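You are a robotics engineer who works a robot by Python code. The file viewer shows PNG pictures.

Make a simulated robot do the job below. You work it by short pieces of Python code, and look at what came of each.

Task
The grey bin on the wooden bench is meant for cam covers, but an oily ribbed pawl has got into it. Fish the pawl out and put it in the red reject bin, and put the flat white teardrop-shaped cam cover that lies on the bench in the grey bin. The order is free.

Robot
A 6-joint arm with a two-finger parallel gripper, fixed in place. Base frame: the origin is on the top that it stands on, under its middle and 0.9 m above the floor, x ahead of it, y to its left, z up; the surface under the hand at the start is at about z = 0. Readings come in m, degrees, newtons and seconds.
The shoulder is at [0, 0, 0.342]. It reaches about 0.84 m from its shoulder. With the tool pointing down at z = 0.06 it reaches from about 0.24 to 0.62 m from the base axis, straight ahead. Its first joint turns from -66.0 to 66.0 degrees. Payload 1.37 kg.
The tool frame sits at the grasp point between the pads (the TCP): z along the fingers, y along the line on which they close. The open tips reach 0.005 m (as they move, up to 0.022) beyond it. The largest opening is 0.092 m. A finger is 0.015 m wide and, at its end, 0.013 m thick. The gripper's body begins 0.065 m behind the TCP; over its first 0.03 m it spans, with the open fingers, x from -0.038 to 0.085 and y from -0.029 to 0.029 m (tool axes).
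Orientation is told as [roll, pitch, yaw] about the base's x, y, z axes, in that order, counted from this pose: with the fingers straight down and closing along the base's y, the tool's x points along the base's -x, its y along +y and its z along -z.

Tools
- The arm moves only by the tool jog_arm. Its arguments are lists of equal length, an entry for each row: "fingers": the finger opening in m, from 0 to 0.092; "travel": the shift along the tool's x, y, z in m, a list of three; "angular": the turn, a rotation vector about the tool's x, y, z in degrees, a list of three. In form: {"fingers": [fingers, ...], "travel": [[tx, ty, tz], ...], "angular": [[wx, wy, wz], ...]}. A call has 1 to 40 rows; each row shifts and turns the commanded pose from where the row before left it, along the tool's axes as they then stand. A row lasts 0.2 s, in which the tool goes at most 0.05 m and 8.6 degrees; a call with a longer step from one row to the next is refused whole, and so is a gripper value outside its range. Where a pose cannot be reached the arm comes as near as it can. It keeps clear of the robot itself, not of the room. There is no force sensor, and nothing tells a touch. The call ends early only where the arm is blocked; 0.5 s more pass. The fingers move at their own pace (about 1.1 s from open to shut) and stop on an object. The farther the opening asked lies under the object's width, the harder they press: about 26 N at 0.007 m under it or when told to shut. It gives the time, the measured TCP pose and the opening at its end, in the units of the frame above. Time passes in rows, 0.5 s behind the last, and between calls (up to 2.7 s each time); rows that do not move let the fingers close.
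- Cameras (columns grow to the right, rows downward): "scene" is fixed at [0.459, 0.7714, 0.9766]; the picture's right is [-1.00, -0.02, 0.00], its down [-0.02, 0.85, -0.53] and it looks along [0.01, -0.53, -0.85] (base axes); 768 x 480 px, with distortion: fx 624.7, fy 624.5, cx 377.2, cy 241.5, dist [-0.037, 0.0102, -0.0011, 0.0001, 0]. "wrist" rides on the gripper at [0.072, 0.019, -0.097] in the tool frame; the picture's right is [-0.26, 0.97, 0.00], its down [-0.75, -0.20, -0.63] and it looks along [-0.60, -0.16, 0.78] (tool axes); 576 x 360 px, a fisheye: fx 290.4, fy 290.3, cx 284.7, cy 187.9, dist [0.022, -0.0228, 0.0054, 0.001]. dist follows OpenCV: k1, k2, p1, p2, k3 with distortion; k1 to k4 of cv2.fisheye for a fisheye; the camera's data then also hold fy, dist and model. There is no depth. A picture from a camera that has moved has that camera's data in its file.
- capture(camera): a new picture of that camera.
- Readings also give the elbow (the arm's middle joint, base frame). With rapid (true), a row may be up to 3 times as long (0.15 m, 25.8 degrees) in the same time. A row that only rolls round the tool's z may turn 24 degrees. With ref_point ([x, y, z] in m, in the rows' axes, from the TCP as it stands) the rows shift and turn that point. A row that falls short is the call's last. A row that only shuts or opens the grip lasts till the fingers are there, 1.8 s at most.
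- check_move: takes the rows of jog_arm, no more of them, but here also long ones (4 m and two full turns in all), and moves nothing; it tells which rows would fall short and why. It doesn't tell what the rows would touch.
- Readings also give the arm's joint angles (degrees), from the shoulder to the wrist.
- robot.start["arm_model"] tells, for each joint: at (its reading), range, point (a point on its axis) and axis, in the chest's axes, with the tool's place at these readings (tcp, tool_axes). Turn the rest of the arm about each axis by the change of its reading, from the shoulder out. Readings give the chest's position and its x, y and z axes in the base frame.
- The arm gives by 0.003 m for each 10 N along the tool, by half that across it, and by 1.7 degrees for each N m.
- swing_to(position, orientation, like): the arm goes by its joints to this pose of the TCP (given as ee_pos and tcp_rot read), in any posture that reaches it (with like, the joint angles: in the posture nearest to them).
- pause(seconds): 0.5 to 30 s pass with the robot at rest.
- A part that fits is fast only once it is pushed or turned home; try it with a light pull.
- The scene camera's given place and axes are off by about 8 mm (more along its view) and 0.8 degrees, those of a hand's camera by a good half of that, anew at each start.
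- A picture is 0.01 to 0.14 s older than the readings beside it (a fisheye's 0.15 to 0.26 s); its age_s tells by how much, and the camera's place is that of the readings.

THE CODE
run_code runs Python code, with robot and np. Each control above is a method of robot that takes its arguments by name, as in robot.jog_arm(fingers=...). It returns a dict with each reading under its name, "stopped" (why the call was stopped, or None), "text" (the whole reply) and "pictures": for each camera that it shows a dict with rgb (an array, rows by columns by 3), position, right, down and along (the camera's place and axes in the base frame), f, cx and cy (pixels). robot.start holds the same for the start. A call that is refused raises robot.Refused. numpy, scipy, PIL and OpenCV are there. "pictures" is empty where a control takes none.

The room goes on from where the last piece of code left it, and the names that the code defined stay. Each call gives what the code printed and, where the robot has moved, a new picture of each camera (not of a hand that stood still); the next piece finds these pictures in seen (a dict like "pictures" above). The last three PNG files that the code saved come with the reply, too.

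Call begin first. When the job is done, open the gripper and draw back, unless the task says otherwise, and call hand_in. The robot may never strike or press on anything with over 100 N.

Request:
begin()

```text
The code runs in /workdir/runs/start0.
t: 0.0
ee_pos: [0.4148, 0.1201, 0.4525]
tcp_rot: [0.0, -0.1, 0.0]
width: 0.092
joint angles: [-16.2, 19.5, 0.0, 81.1, 0.0, 79.3, 16.2]
elbow: [0.1408, 0.0399, 0.672]
chest position: [-0.0003, 0.0009, 0.3417]
chest axes: [[1.0, 0.0, 0.0], [0.0, 1.0, 0.0], [0.0, 0.0, 1.0]]
at 0 s; pictures: scene, wrist
```

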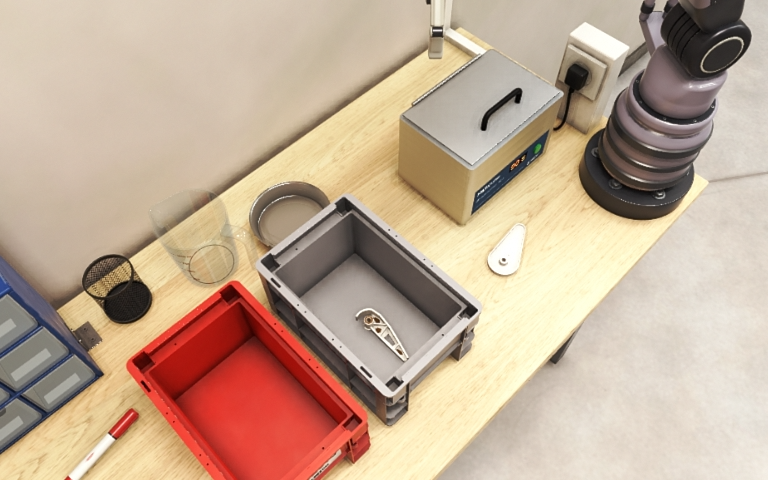

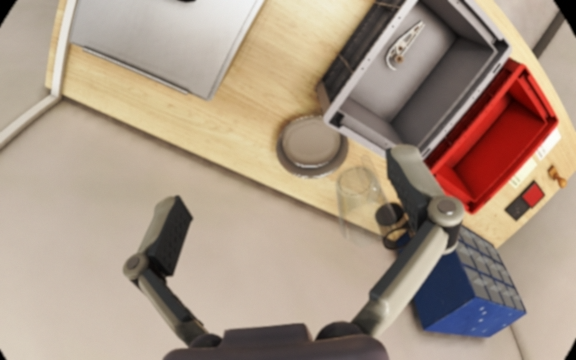

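```python
import cv2, json
from PIL import Image
s=robot.start
for k,v in s.items():
    if k!='pictures': print(k, v)
for c,p in s['pictures'].items():
    print(c,{k:v for k,v in p.items() if k!='rgb'})
im=s['pictures']['scene']['rgb']
Image.fromarray(im).resize((1536,960),Image.LANCZOS).save('a.png')
Image.fromarray(im[180:440,240:560]).resize((1280,1040),Image.LANCZOS).save('b.png')
```

```text
stopped None
text t: 0.0
ee_pos: [0.4148, 0.1201, 0.4525]
tcp_rot: [0.0, -0.1, 0.0]
width: 0.092
joint angles: [-16.2, 19.5, 0.0, 81.1, 0.0, 79.3, 16.2]
elbow: [0.1408, 0.0399, 0.672]
chest position: [-0.0003, 0.0009, 0.3417]
chest axes: [[1.0, 0.0, 0.0], [0.0, 1.0, 0.0], [0.0, 0.0, 1.0]]
t 0.0
ee_pos [0.4148, 0.1201, 0.4525]
tcp_rot [0.0, -0.1, 0.0]
width 0.092
joint angles [-16.2, 19.5, 0.0, 81.1, 0.0, 79.3, 16.2]
elbow [0.1408, 0.0399, 0.672]
chest position [-0.0003, 0.0009, 0.3417]
chest axes [[1.0, 0.0, 0.0], [0.0, 1.0, 0.0], [0.0, 0.0, 1.0]]
arm_model {'at': [-16.19, 19.55, 0.0, 81.07, 0.02, 79.35, 16.18], 'range': [[-64.0, 64.0], [-84.0, 118.0], [0.0, 0.0], [2.0, 147.0], [-164.0, 164.0], [-115.0, 115.0], [-172.0, 172.0]], 'point': [[0.0, 0.0, -0.122], [0.0, 0.0, 0.0], [0.0345, 0.01, 0.1013], [0.1427, 0.0415, 0.3276], [0.2332, 0.0677, 0.3409], [0.4139, 0.1202, 0.3056], [0.414, 0.1203, 0.2376]], 'axis': [[0.0, 0.0, -1.0], [-0.2789, 0.9603, 0.0], [0.0, 0.0, 0.0], [-0.2789, 0.9603, 0.0], [0.9439, 0.2741, -0.1842], [-0.2788, 0.9603, 0.0004], [0.0005, 0.0005, -1.0]], 'slides': [False, False, False, False, False, False, False], 'tcp': [0.414, 0.1203, 0.1116], 'tool_axes': [[-1.0, -0.0002, -0.0005], [-0.0002, 1.0, 0.0005], [0.0005, 0.0005, -1.0]]}
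scene {'position': array([0.459 , 0.7714, 0.9766]), 'right': array([-0.9997, -0.023 ,  0.    ]), 'down': array([-0.0195,  0.8471, -0.5311]), 'along': array([ 0.0122, -0.531 , -0.8473]), 'f': 624.7, 'cx': 377.2, 'cy': 241.5, 'fy': 624.5, 'dist': array([-0.037 ,  0.0102, -0.0011,  0.0001,  0.    ]), 'model': 'radial', 'age_s': 0.068}
wrist {'position': array([0.3405, 0.1385, 0.5508]), 'right': array([0.2618, 0.9651, 0.001 ]), 'down': array([ 0.752 , -0.2046,  0.6265]), 'along': array([ 0.6048, -0.1633, -0.7795]), 'f': 290.4, 'cx': 284.7, 'cy': 187.9, 'fy': 290.3, 'dist': array([ 0.022 , -0.0228,  0.0054,  0.001 ]), 'model': 'fisheye', 'age_s': 0.171}
at 0 s; pictures: a.png, b.png
```

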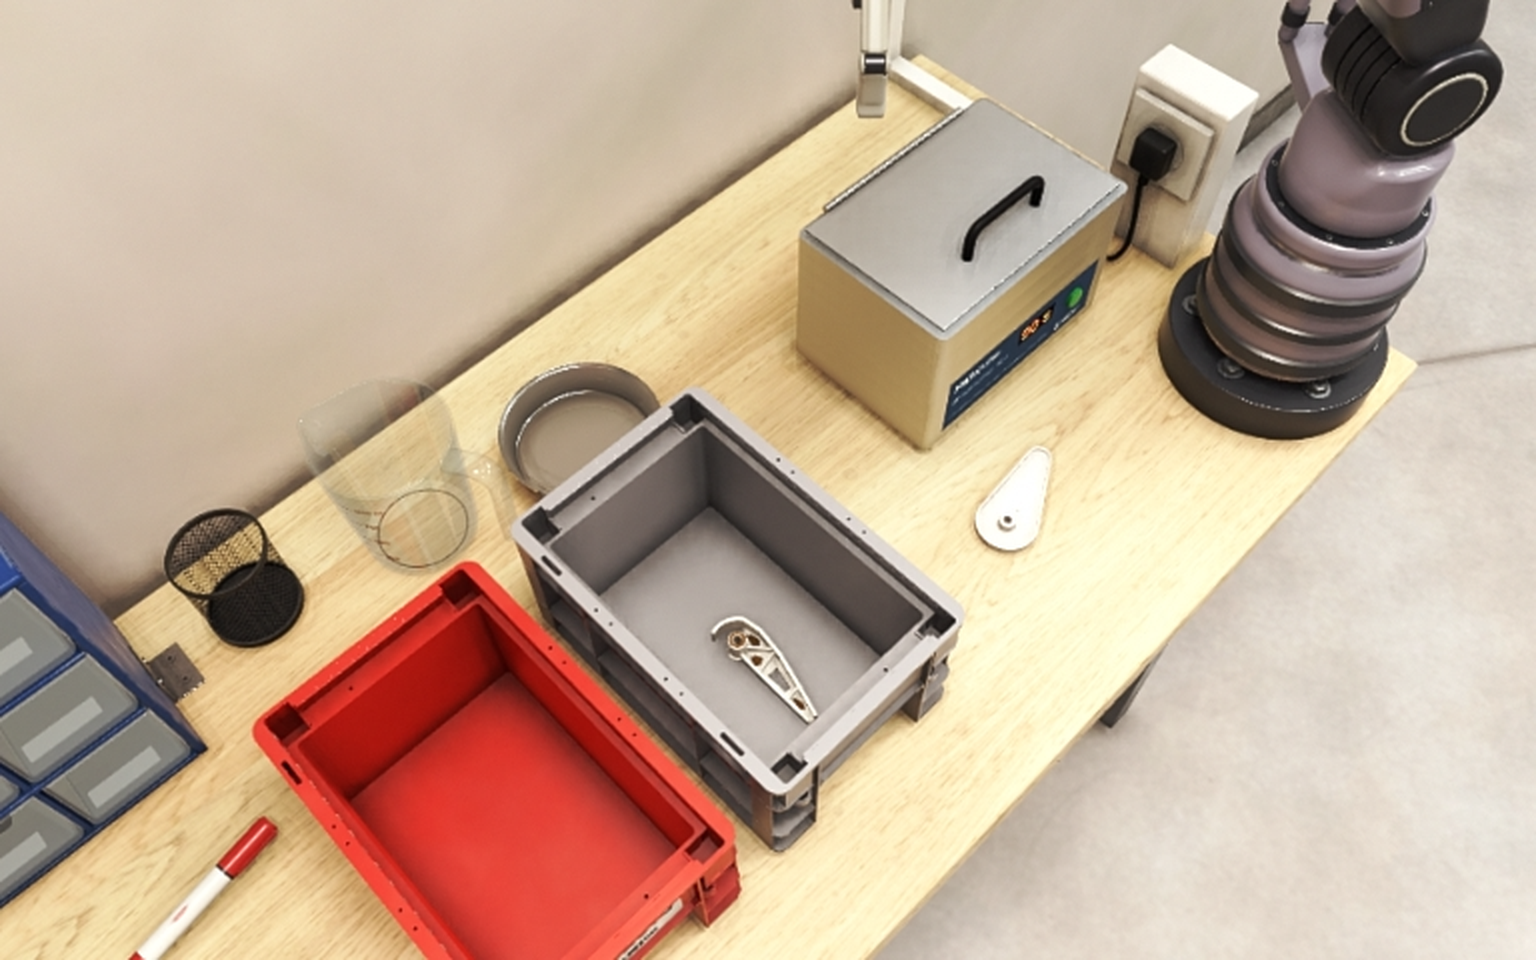

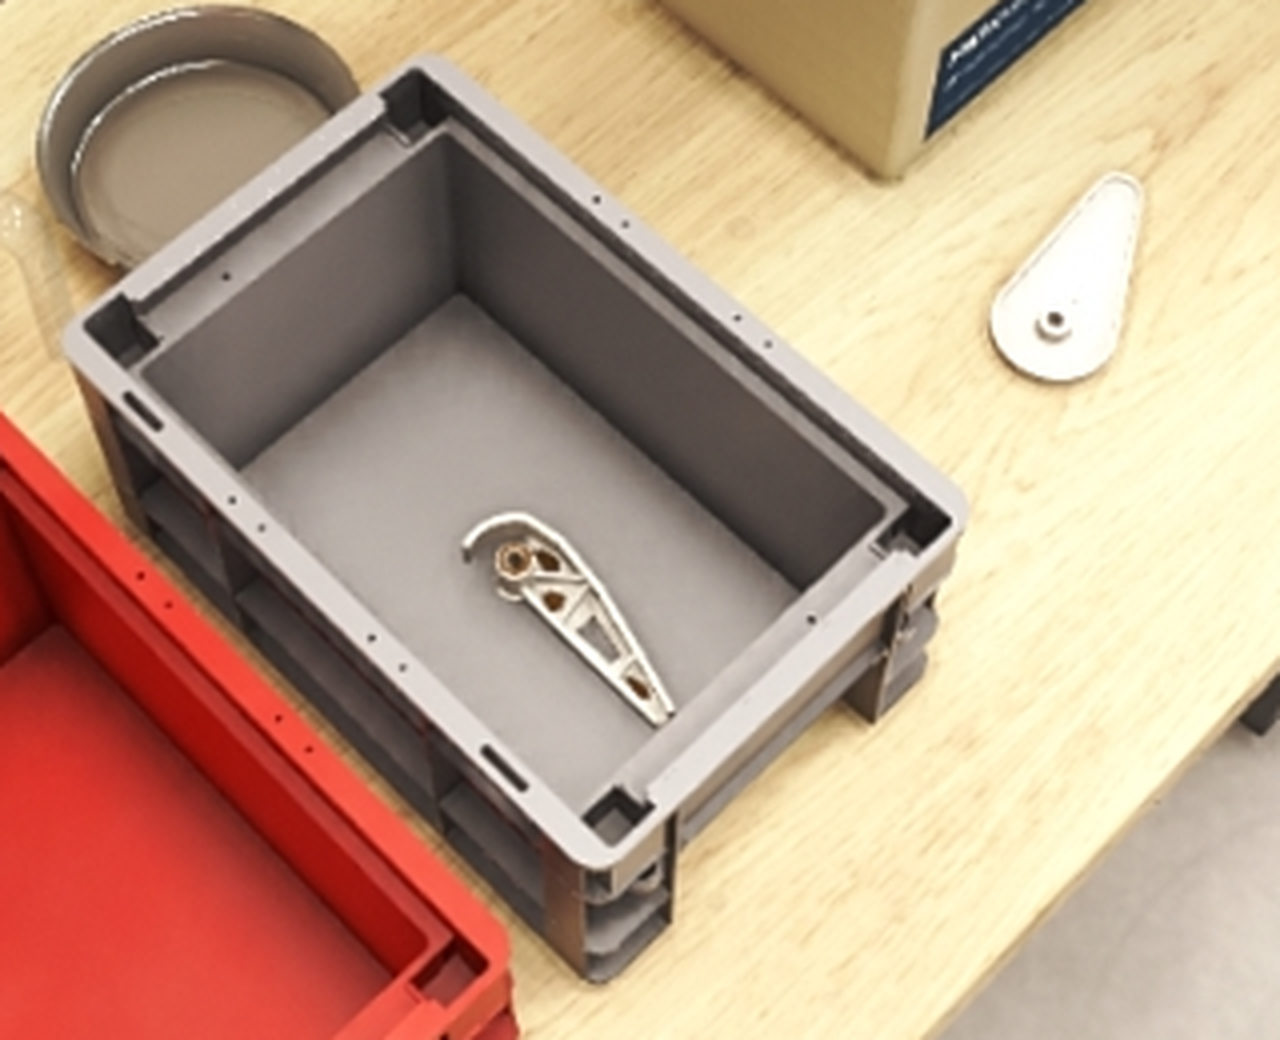

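```python
from scipy.spatial.transform import Rotation as Rot
R0=np.diag([-1.,1,-1])
def Rfrom(rpy): return Rot.from_euler('xyz',rpy,degrees=True).as_matrix()@R0
def rpyfrom(R): return Rot.from_matrix(R@R0.T).as_euler('xyz',degrees=True)
def Kof(p): return np.array([[p['f'],0,p['cx']],[0,p['fy'],p['cy']],[0,0,1.]])
def Rc(p): return np.array([p['right'],p['down'],p['along']]).T
def ray(p,uv):
    uv=np.array(uv,float).reshape(-1,1,2)
    if p['model']=='fisheye': n=cv2.fisheye.undistortPoints(uv,Kof(p),np.array(p['dist'],float))
    else: n=cv2.undistortPoints(uv,Kof(p),np.array(p['dist'],float))
    n=n.reshape(-1,2); d=np.c_[n,np.ones(len(n))]@Rc(p).T
    return d/np.linalg.norm(d,axis=1,keepdims=True)
def onz(p,uv,z):
    d=ray(p,uv); o=np.array(p['position'])
    return o+d*((z-o[2])/d[:,2])[:,None]
def proj(p,X):
    X=np.array(X,float).reshape(-1,3); c=(X-p['position'])@Rc(p)
    if p['model']=='fisheye': return cv2.fisheye.projectPoints(c.reshape(-1,1,3),np.zeros(3),np.zeros(3),Kof(p),np.array(p['dist'],float))[0].reshape(-1,2)
    return cv2.projectPoints(c,np.zeros(3),np.zeros(3),Kof(p),np.array(p['dist'],float))[0].reshape(-1,2)
def tri(obs):
    A=np.zeros((3,3));b=np.zeros(3)
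    for p,uv in obs:
        d=ray(p,uv)[0];M=np.eye(3)-np.outer(d,d);A+=M;b+=M@p['position']
    X=np.linalg.solve(A,b)
    return X,[np.round(proj(p,X)[0]-np.array(uv),1) for p,uv in obs]
np.set_printoptions(precision=4,suppress=True)
S0=s['pictures']['scene'];W0=s['pictures']['wrist']
print('cover',onz(S0,[[503,260],[521,224],[500,275]],0.003))
print('pawl',onz(S0,[[368.5,320],[405,359]],0.015))
for z in [0.1,0.12,0.147]:
    print(z,'grey rim',onz(S0,[[346,193],[482,306],[390,397],[255,264]],z))
    print('red rim',onz(S0,[[235,280],[368,415],[126,364]],z))
print('grey foot',onz(S0,[[388,426],[459,360],[473,346],[408,412]],0))
print('pawl',tri([(S0,[368.5,320]),(W0,[398,59])]))
print('corner',tri([(S0,[346,193]),(W0,[324,119])]))
Image.fromarray(W0['rgb']).resize((1728,1080),Image.LANCZOS).save('a.png')
```

```text
cover [[0.2447 0.1956 0.003 ]
 [0.2043 0.1164 0.003 ]
 [0.2526 0.2267 0.003 ]]
pawl [[0.4839 0.3253 0.015 ]
 [0.4224 0.3935 0.015 ]]
0.1 grey rim [[0.5282 0.1236 0.1   ]
 [0.3057 0.3369 0.1   ]
 [0.4472 0.4853 0.1   ]
 [0.6688 0.2697 0.1   ]]
red rim [[0.6971 0.2999 0.1   ]
 [0.478  0.5121 0.1   ]
 [0.8395 0.4455 0.1   ]]
0.12 grey rim [[0.5266 0.1384 0.12  ]
 [0.3092 0.3468 0.12  ]
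 [0.4475 0.4918 0.12  ]
 [0.664  0.2812 0.12  ]]
red rim [[0.6917 0.3107 0.12  ]
 [0.4775 0.518  0.12  ]
 [0.8309 0.453  0.12  ]]
0.147 grey rim [[0.5245 0.1584 0.147 ]
 [0.3139 0.3602 0.147 ]
 [0.4478 0.5006 0.147 ]
 [0.6575 0.2966 0.147 ]]
red rim [[0.6843 0.3252 0.147 ]
 [0.477  0.526  0.147 ]
 [0.8191 0.463  0.147 ]]
grey foot [[0.4484 0.4992 0.    ]
 [0.3326 0.3874 0.    ]
 [0.3081 0.3621 0.    ]
 [0.4171 0.4763 0.    ]]
pawl (array([0.4959, 0.3202, 0.0157]), [array([-7. , -3.1]), array([ 1. , -6.5])])
corner (array([0.5317, 0.1509, 0.1451]), [array([-4. , -3.1]), array([ 1.2, -5.3])])
at 0 s; pictures: a.png
```

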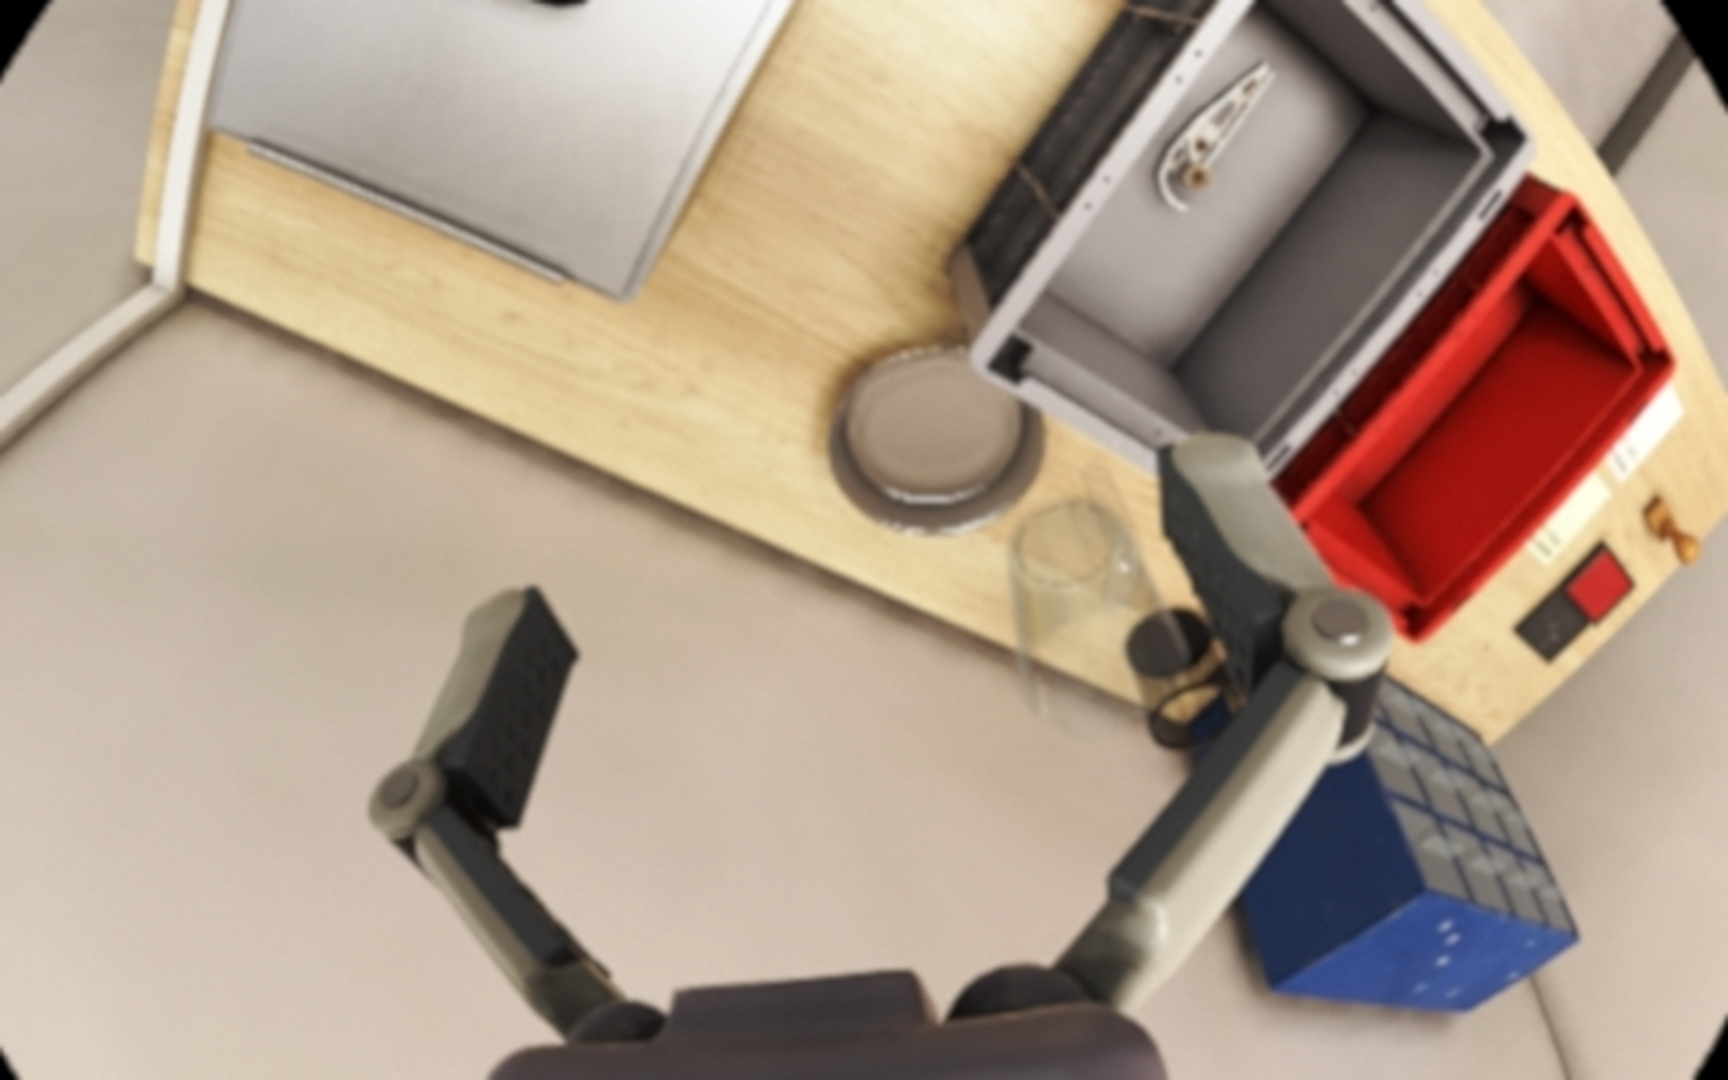

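```python
st={'p':np.array(s['ee_pos'],float),'R':Rfrom(s['tcp_rot']),'w':0.092,'last':s}
views=[]
def mkrows(wps,w=None,step=0.03,astep=6.,p0=None,Ra=None):
    p=st['p'].copy() if p0 is None else np.array(p0,float); R=st['R'].copy() if Ra is None else Ra
    F=[];T=[];A=[]
    for (p1,R1) in wps:
        p1=np.array(p1,float); rv=Rot.from_matrix(R.T@R1).as_rotvec()
        n=max(1,int(np.ceil(max(np.linalg.norm(p1-p)/step,np.degrees(np.linalg.norm(rv))/astep))))
        dp=(p1-p)/n; dR=Rot.from_rotvec(rv/n).as_matrix()
        for i in range(n):
            F.append(float(st['w'] if w is None else w));T.append((R.T@dp).tolist());A.append(np.degrees(rv/n).tolist())
            R=R@dR
        p=p1;R=R1
    return dict(fingers=F,travel=T,angular=A)
def upd(r):
    st['p']=np.array(r['ee_pos'],float);st['R']=Rfrom(r['tcp_rot']);st['last']=r
def show(r): print('t',r['t'],'pos',r['ee_pos'],'rot',r['tcp_rot'],'w',r['width'],'q',r['joint angles'],'stopped',r['stopped'])
def move(p1,R1=None,w=None,step=0.03,astep=6.):
    if R1 is None: R1=st['R']
    rows=mkrows([(p1,R1)],w,step,astep)
    if w is not None: st['w']=w
    for i in range(0,len(rows['fingers']),40):
        r=robot.jog_arm(**{k:v[i:i+40] for k,v in rows.items()})
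        if r['stopped']: break
    upd(r);show(r)
    if r['stopped']: print(r['text'])
    return r
def snap(cam='wrist'):
    r=robot.capture(camera=cam);p=r['pictures'][cam]
    p=dict(p);p['tp']=st['p'].copy();p['tR']=st['R'].copy()
    if cam=='wrist': views.append(p)
    return p
def big(p,name,k=3,box=None):
    im=p['rgb']
    if box: im=im[box[1]:box[3],box[0]:box[2]]
    Image.fromarray(im).resize((im.shape[1]*k,im.shape[0]*k),Image.BICUBIC).save(name)
W0=dict(W0);W0['tp']=st['p'].copy();W0['tR']=st['R'].copy();views.append(W0)
rows=mkrows([([0.38,0.27,0.33],Rfrom([0,0,37]))])
print(robot.check_move(**rows)['text'])
r=move([0.38,0.27,0.33],Rfrom([0,0,37]))
print(r.keys(), r['pictures'].keys())
robot.pause(seconds=0.5)
p=snap();big(p,'a.png')
```

```text
every row is in reach
t 1.9 pos [0.379, 0.27, 0.3306] rot [-0.2, 0.1, 36.9] w 0.092 q [-35.5, 30.0, 0.0, 89.4, -0.2, 60.6, -1.3] stopped None
dict_keys(['stopped', 'text', 't', 'ee_pos', 'tcp_rot', 'width', 'joint angles', 'elbow', "joints allow a turn about the tool's z of", 'chest position', 'chest axes', 'pictures']) dict_keys([])
at 2 s; pictures: scene, wrist, a.png
```

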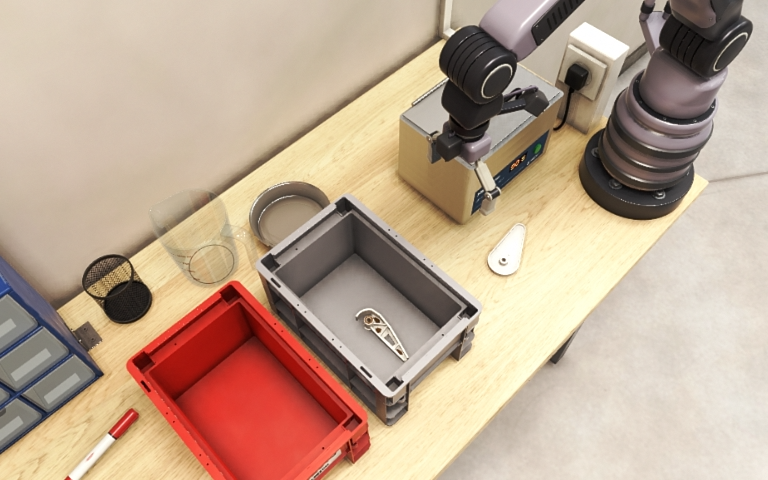

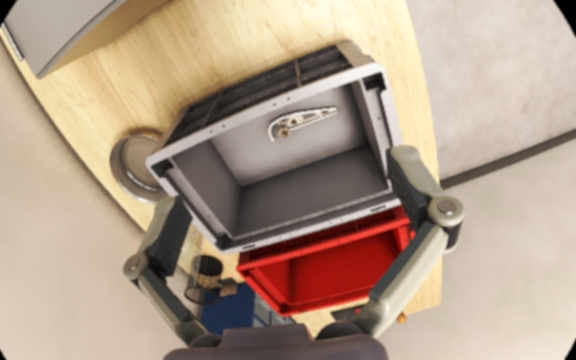

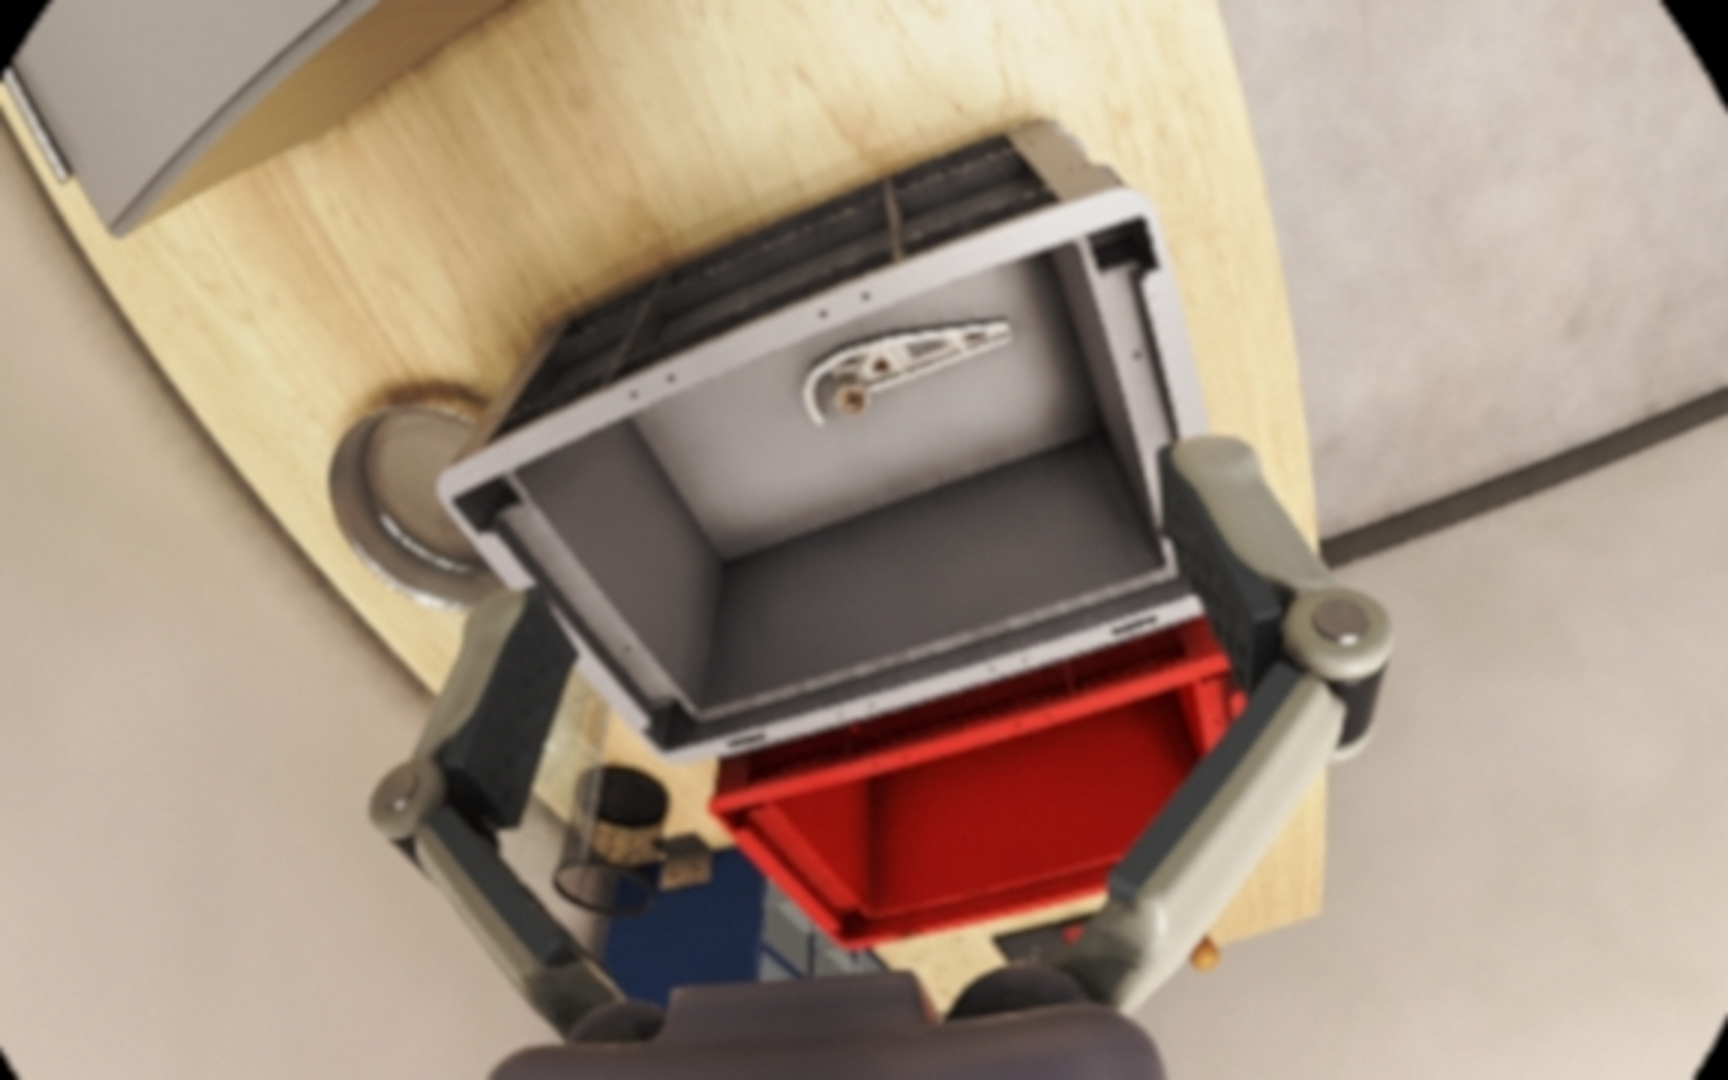

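```python
sc1=snap('scene');big(sc1,'b.png',5,(400,0,600,230))
r=move([0.47,0.33,0.26],Rfrom([0,0,132]),astep=8)
robot.pause(seconds=0.5)
p=snap();big(p,'a.png')
sc2=snap('scene');big(sc2,'c.png',4,(250,0,550,300))
```

```text
t 5.3 pos [0.4699, 0.3296, 0.2617] rot [0.2, -0.3, 132.3] w 0.092 q [-35.0, 52.6, 0.0, 60.1, 0.4, 67.4, -97.4] stopped None
at 6 s; pictures: scene, wrist, b.png, a.png, c.png
```

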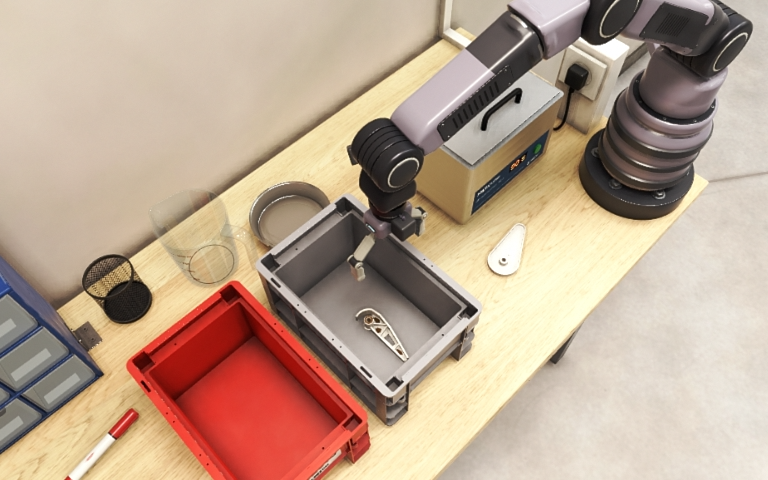

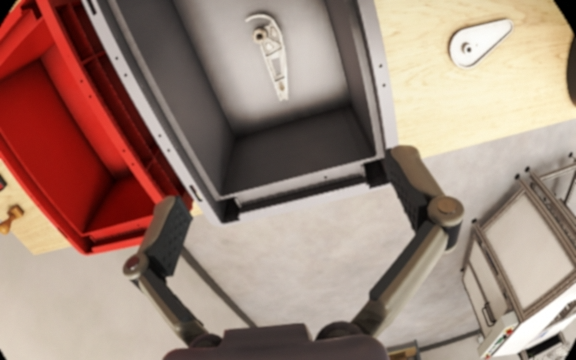

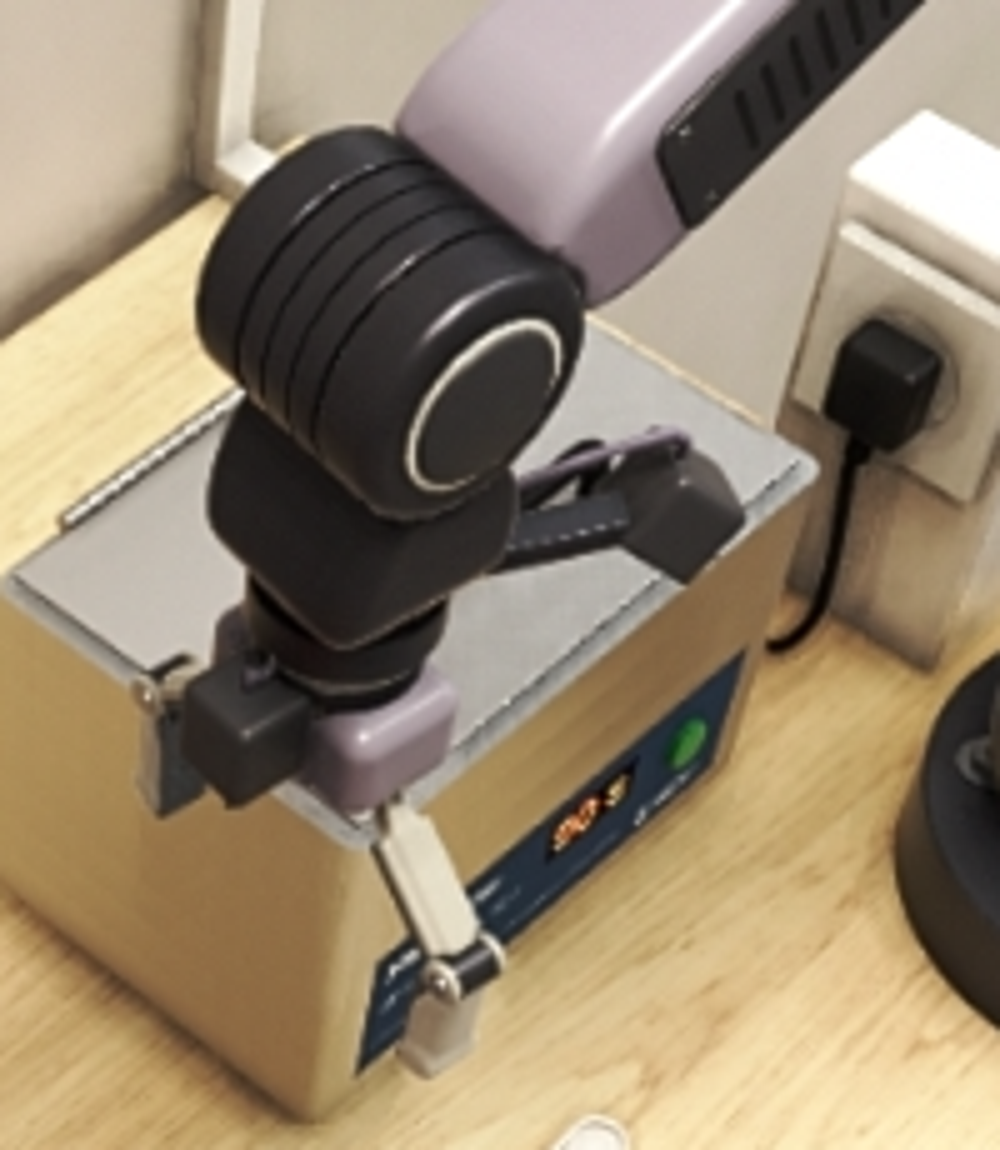

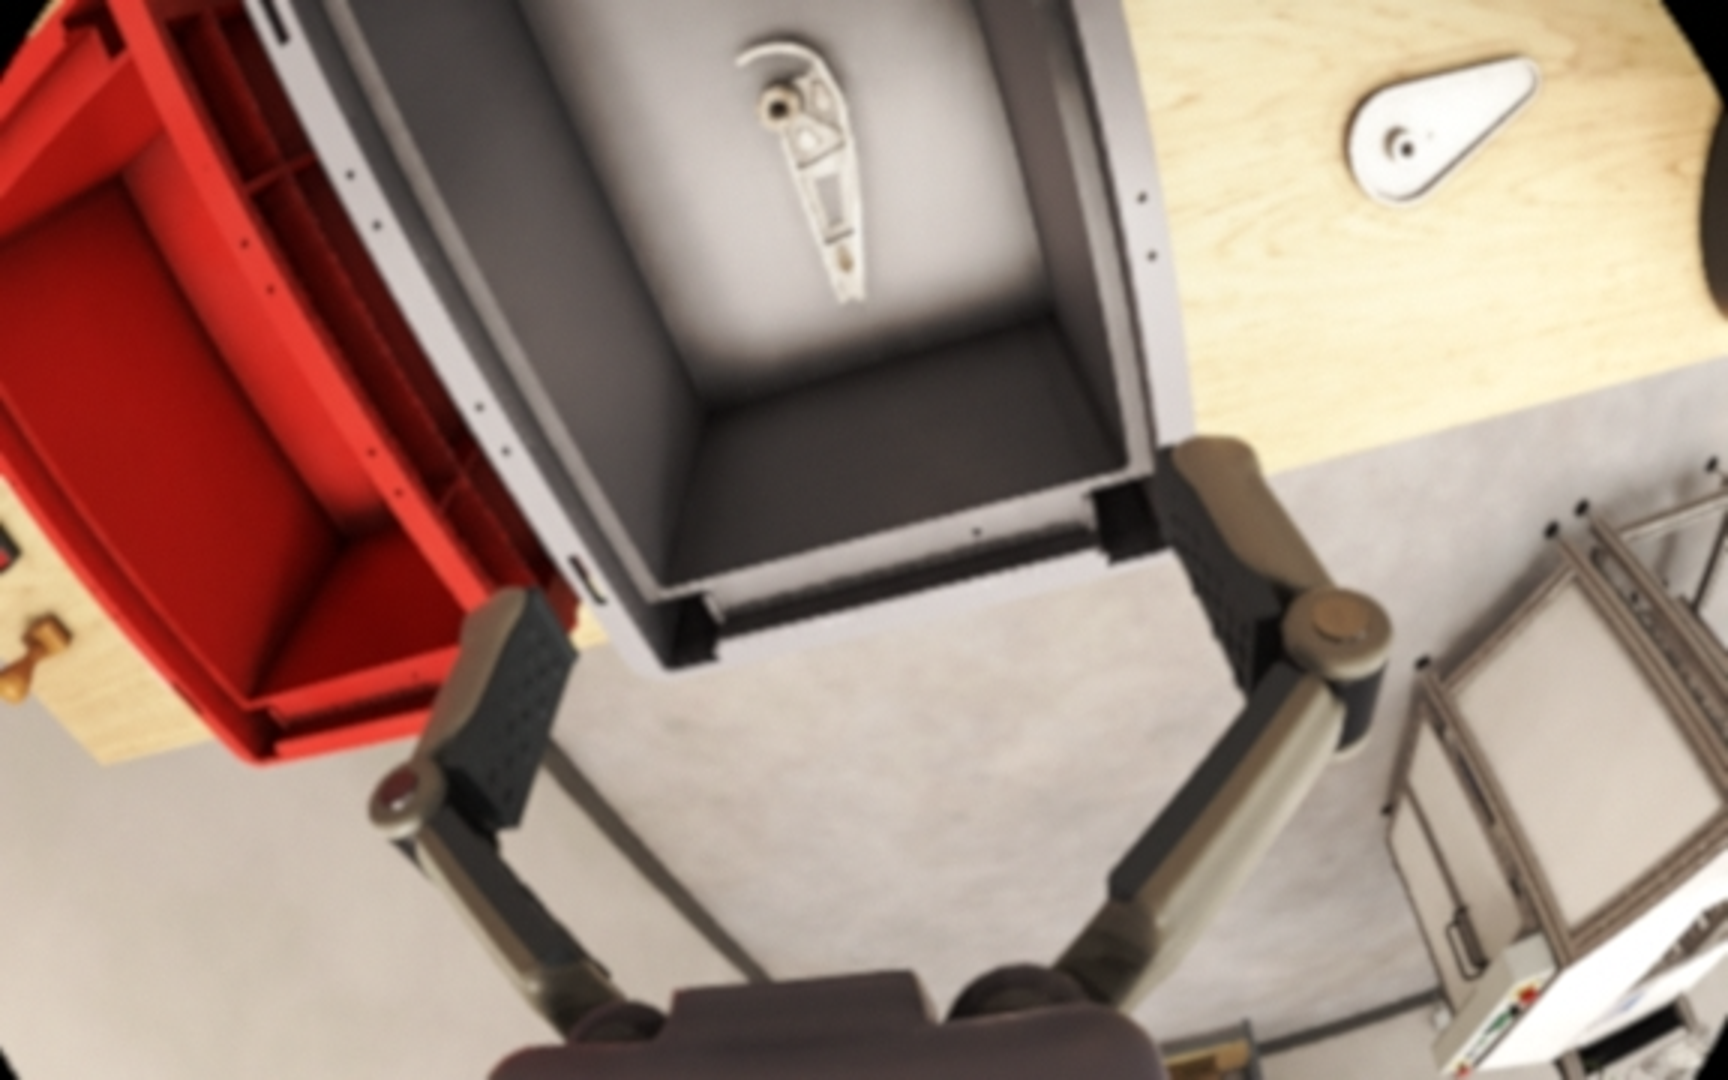

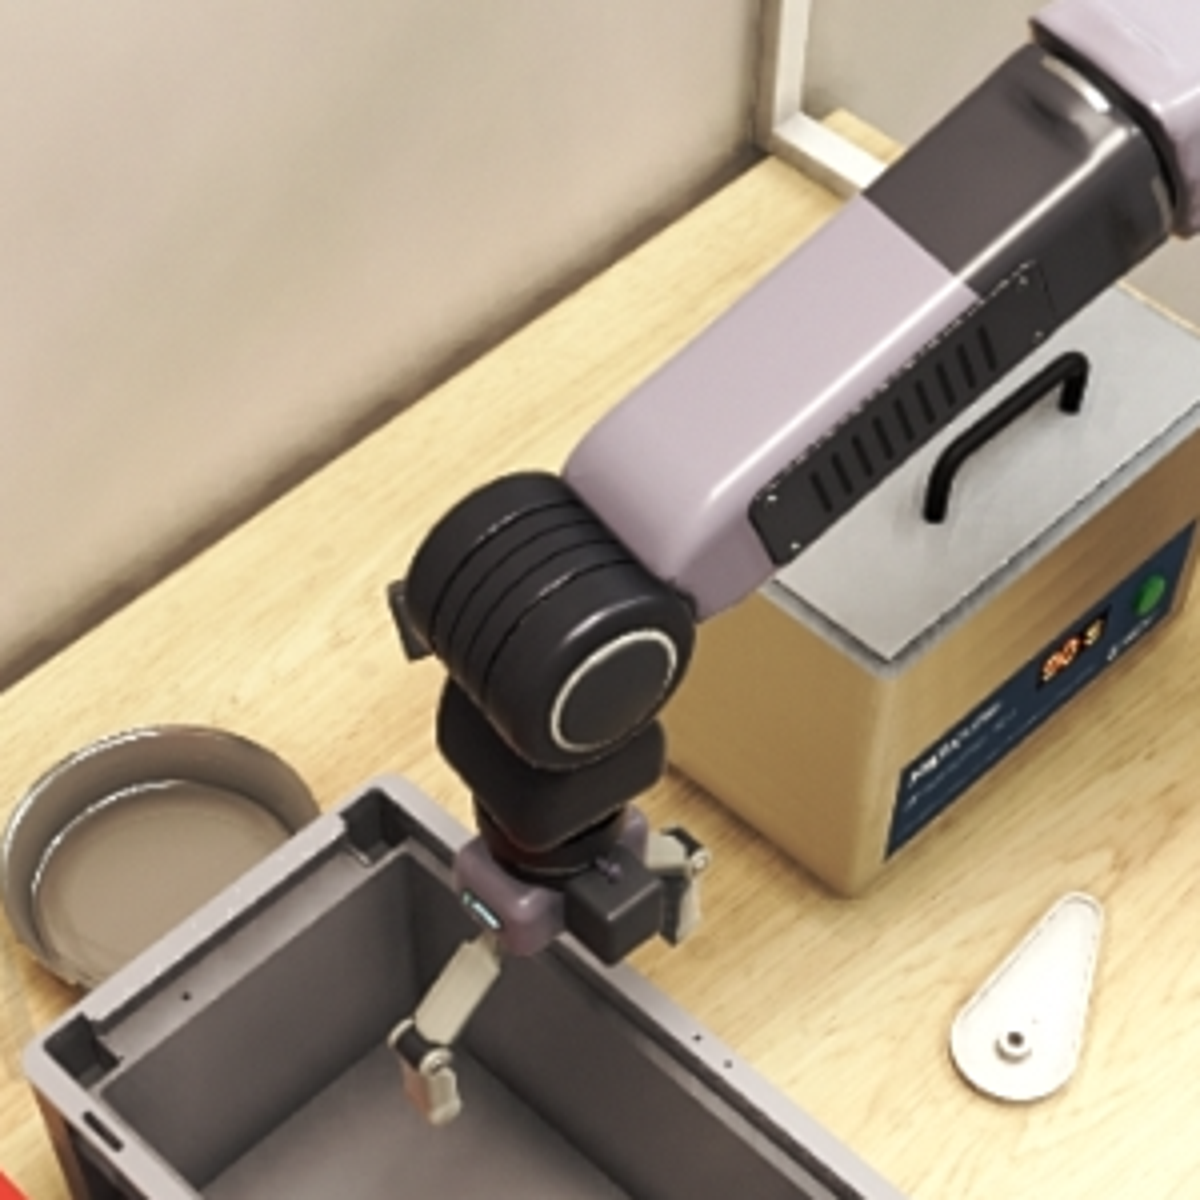

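```python
Rt=Rfrom([0,0,132])@Rot.from_euler('y',25,degrees=True).as_matrix()
r=move([0.46,0.36,0.21],Rt)
robot.pause(seconds=0.5)
p=snap();big(p,'a.png')
Rt=Rfrom([0,0,45])@Rot.from_euler('y',10,degrees=True).as_matrix()
r=move([0.47,0.36,0.24],Rt,astep=8)
robot.pause(seconds=0.5)
p=snap();big(p,'b.png')
Rt=Rfrom([0,0,-40])@Rot.from_euler('y',15,degrees=True).as_matrix()
r=move([0.48,0.30,0.25],Rt,astep=8)
robot.pause(seconds=0.5)
p=snap();big(p,'c.png')
```

```text
t 7.2 pos [0.4597, 0.3611, 0.2087] rot [-0.7, 25.1, 131.4] w 0.092 q [-46.2, 59.7, 0.0, 59.8, -27.9, 64.9, -72.3] stopped None
t 10.2 pos [0.4702, 0.3604, 0.2408] rot [0.1, 10.3, 45.0] w 0.092 q [-37.8, 68.9, 0.0, 29.7, -1.2, 91.8, -7.1] stopped None
t 13.3 pos [0.4813, 0.2991, 0.2489] rot [-0.1, 15.3, -40.2] w 0.092 q [-27.1, 55.9, 0.0, 57.0, 14.6, 73.8, 62.4] stopped None
at 14 s; pictures: scene, wrist, a.png, b.png, c.png
```

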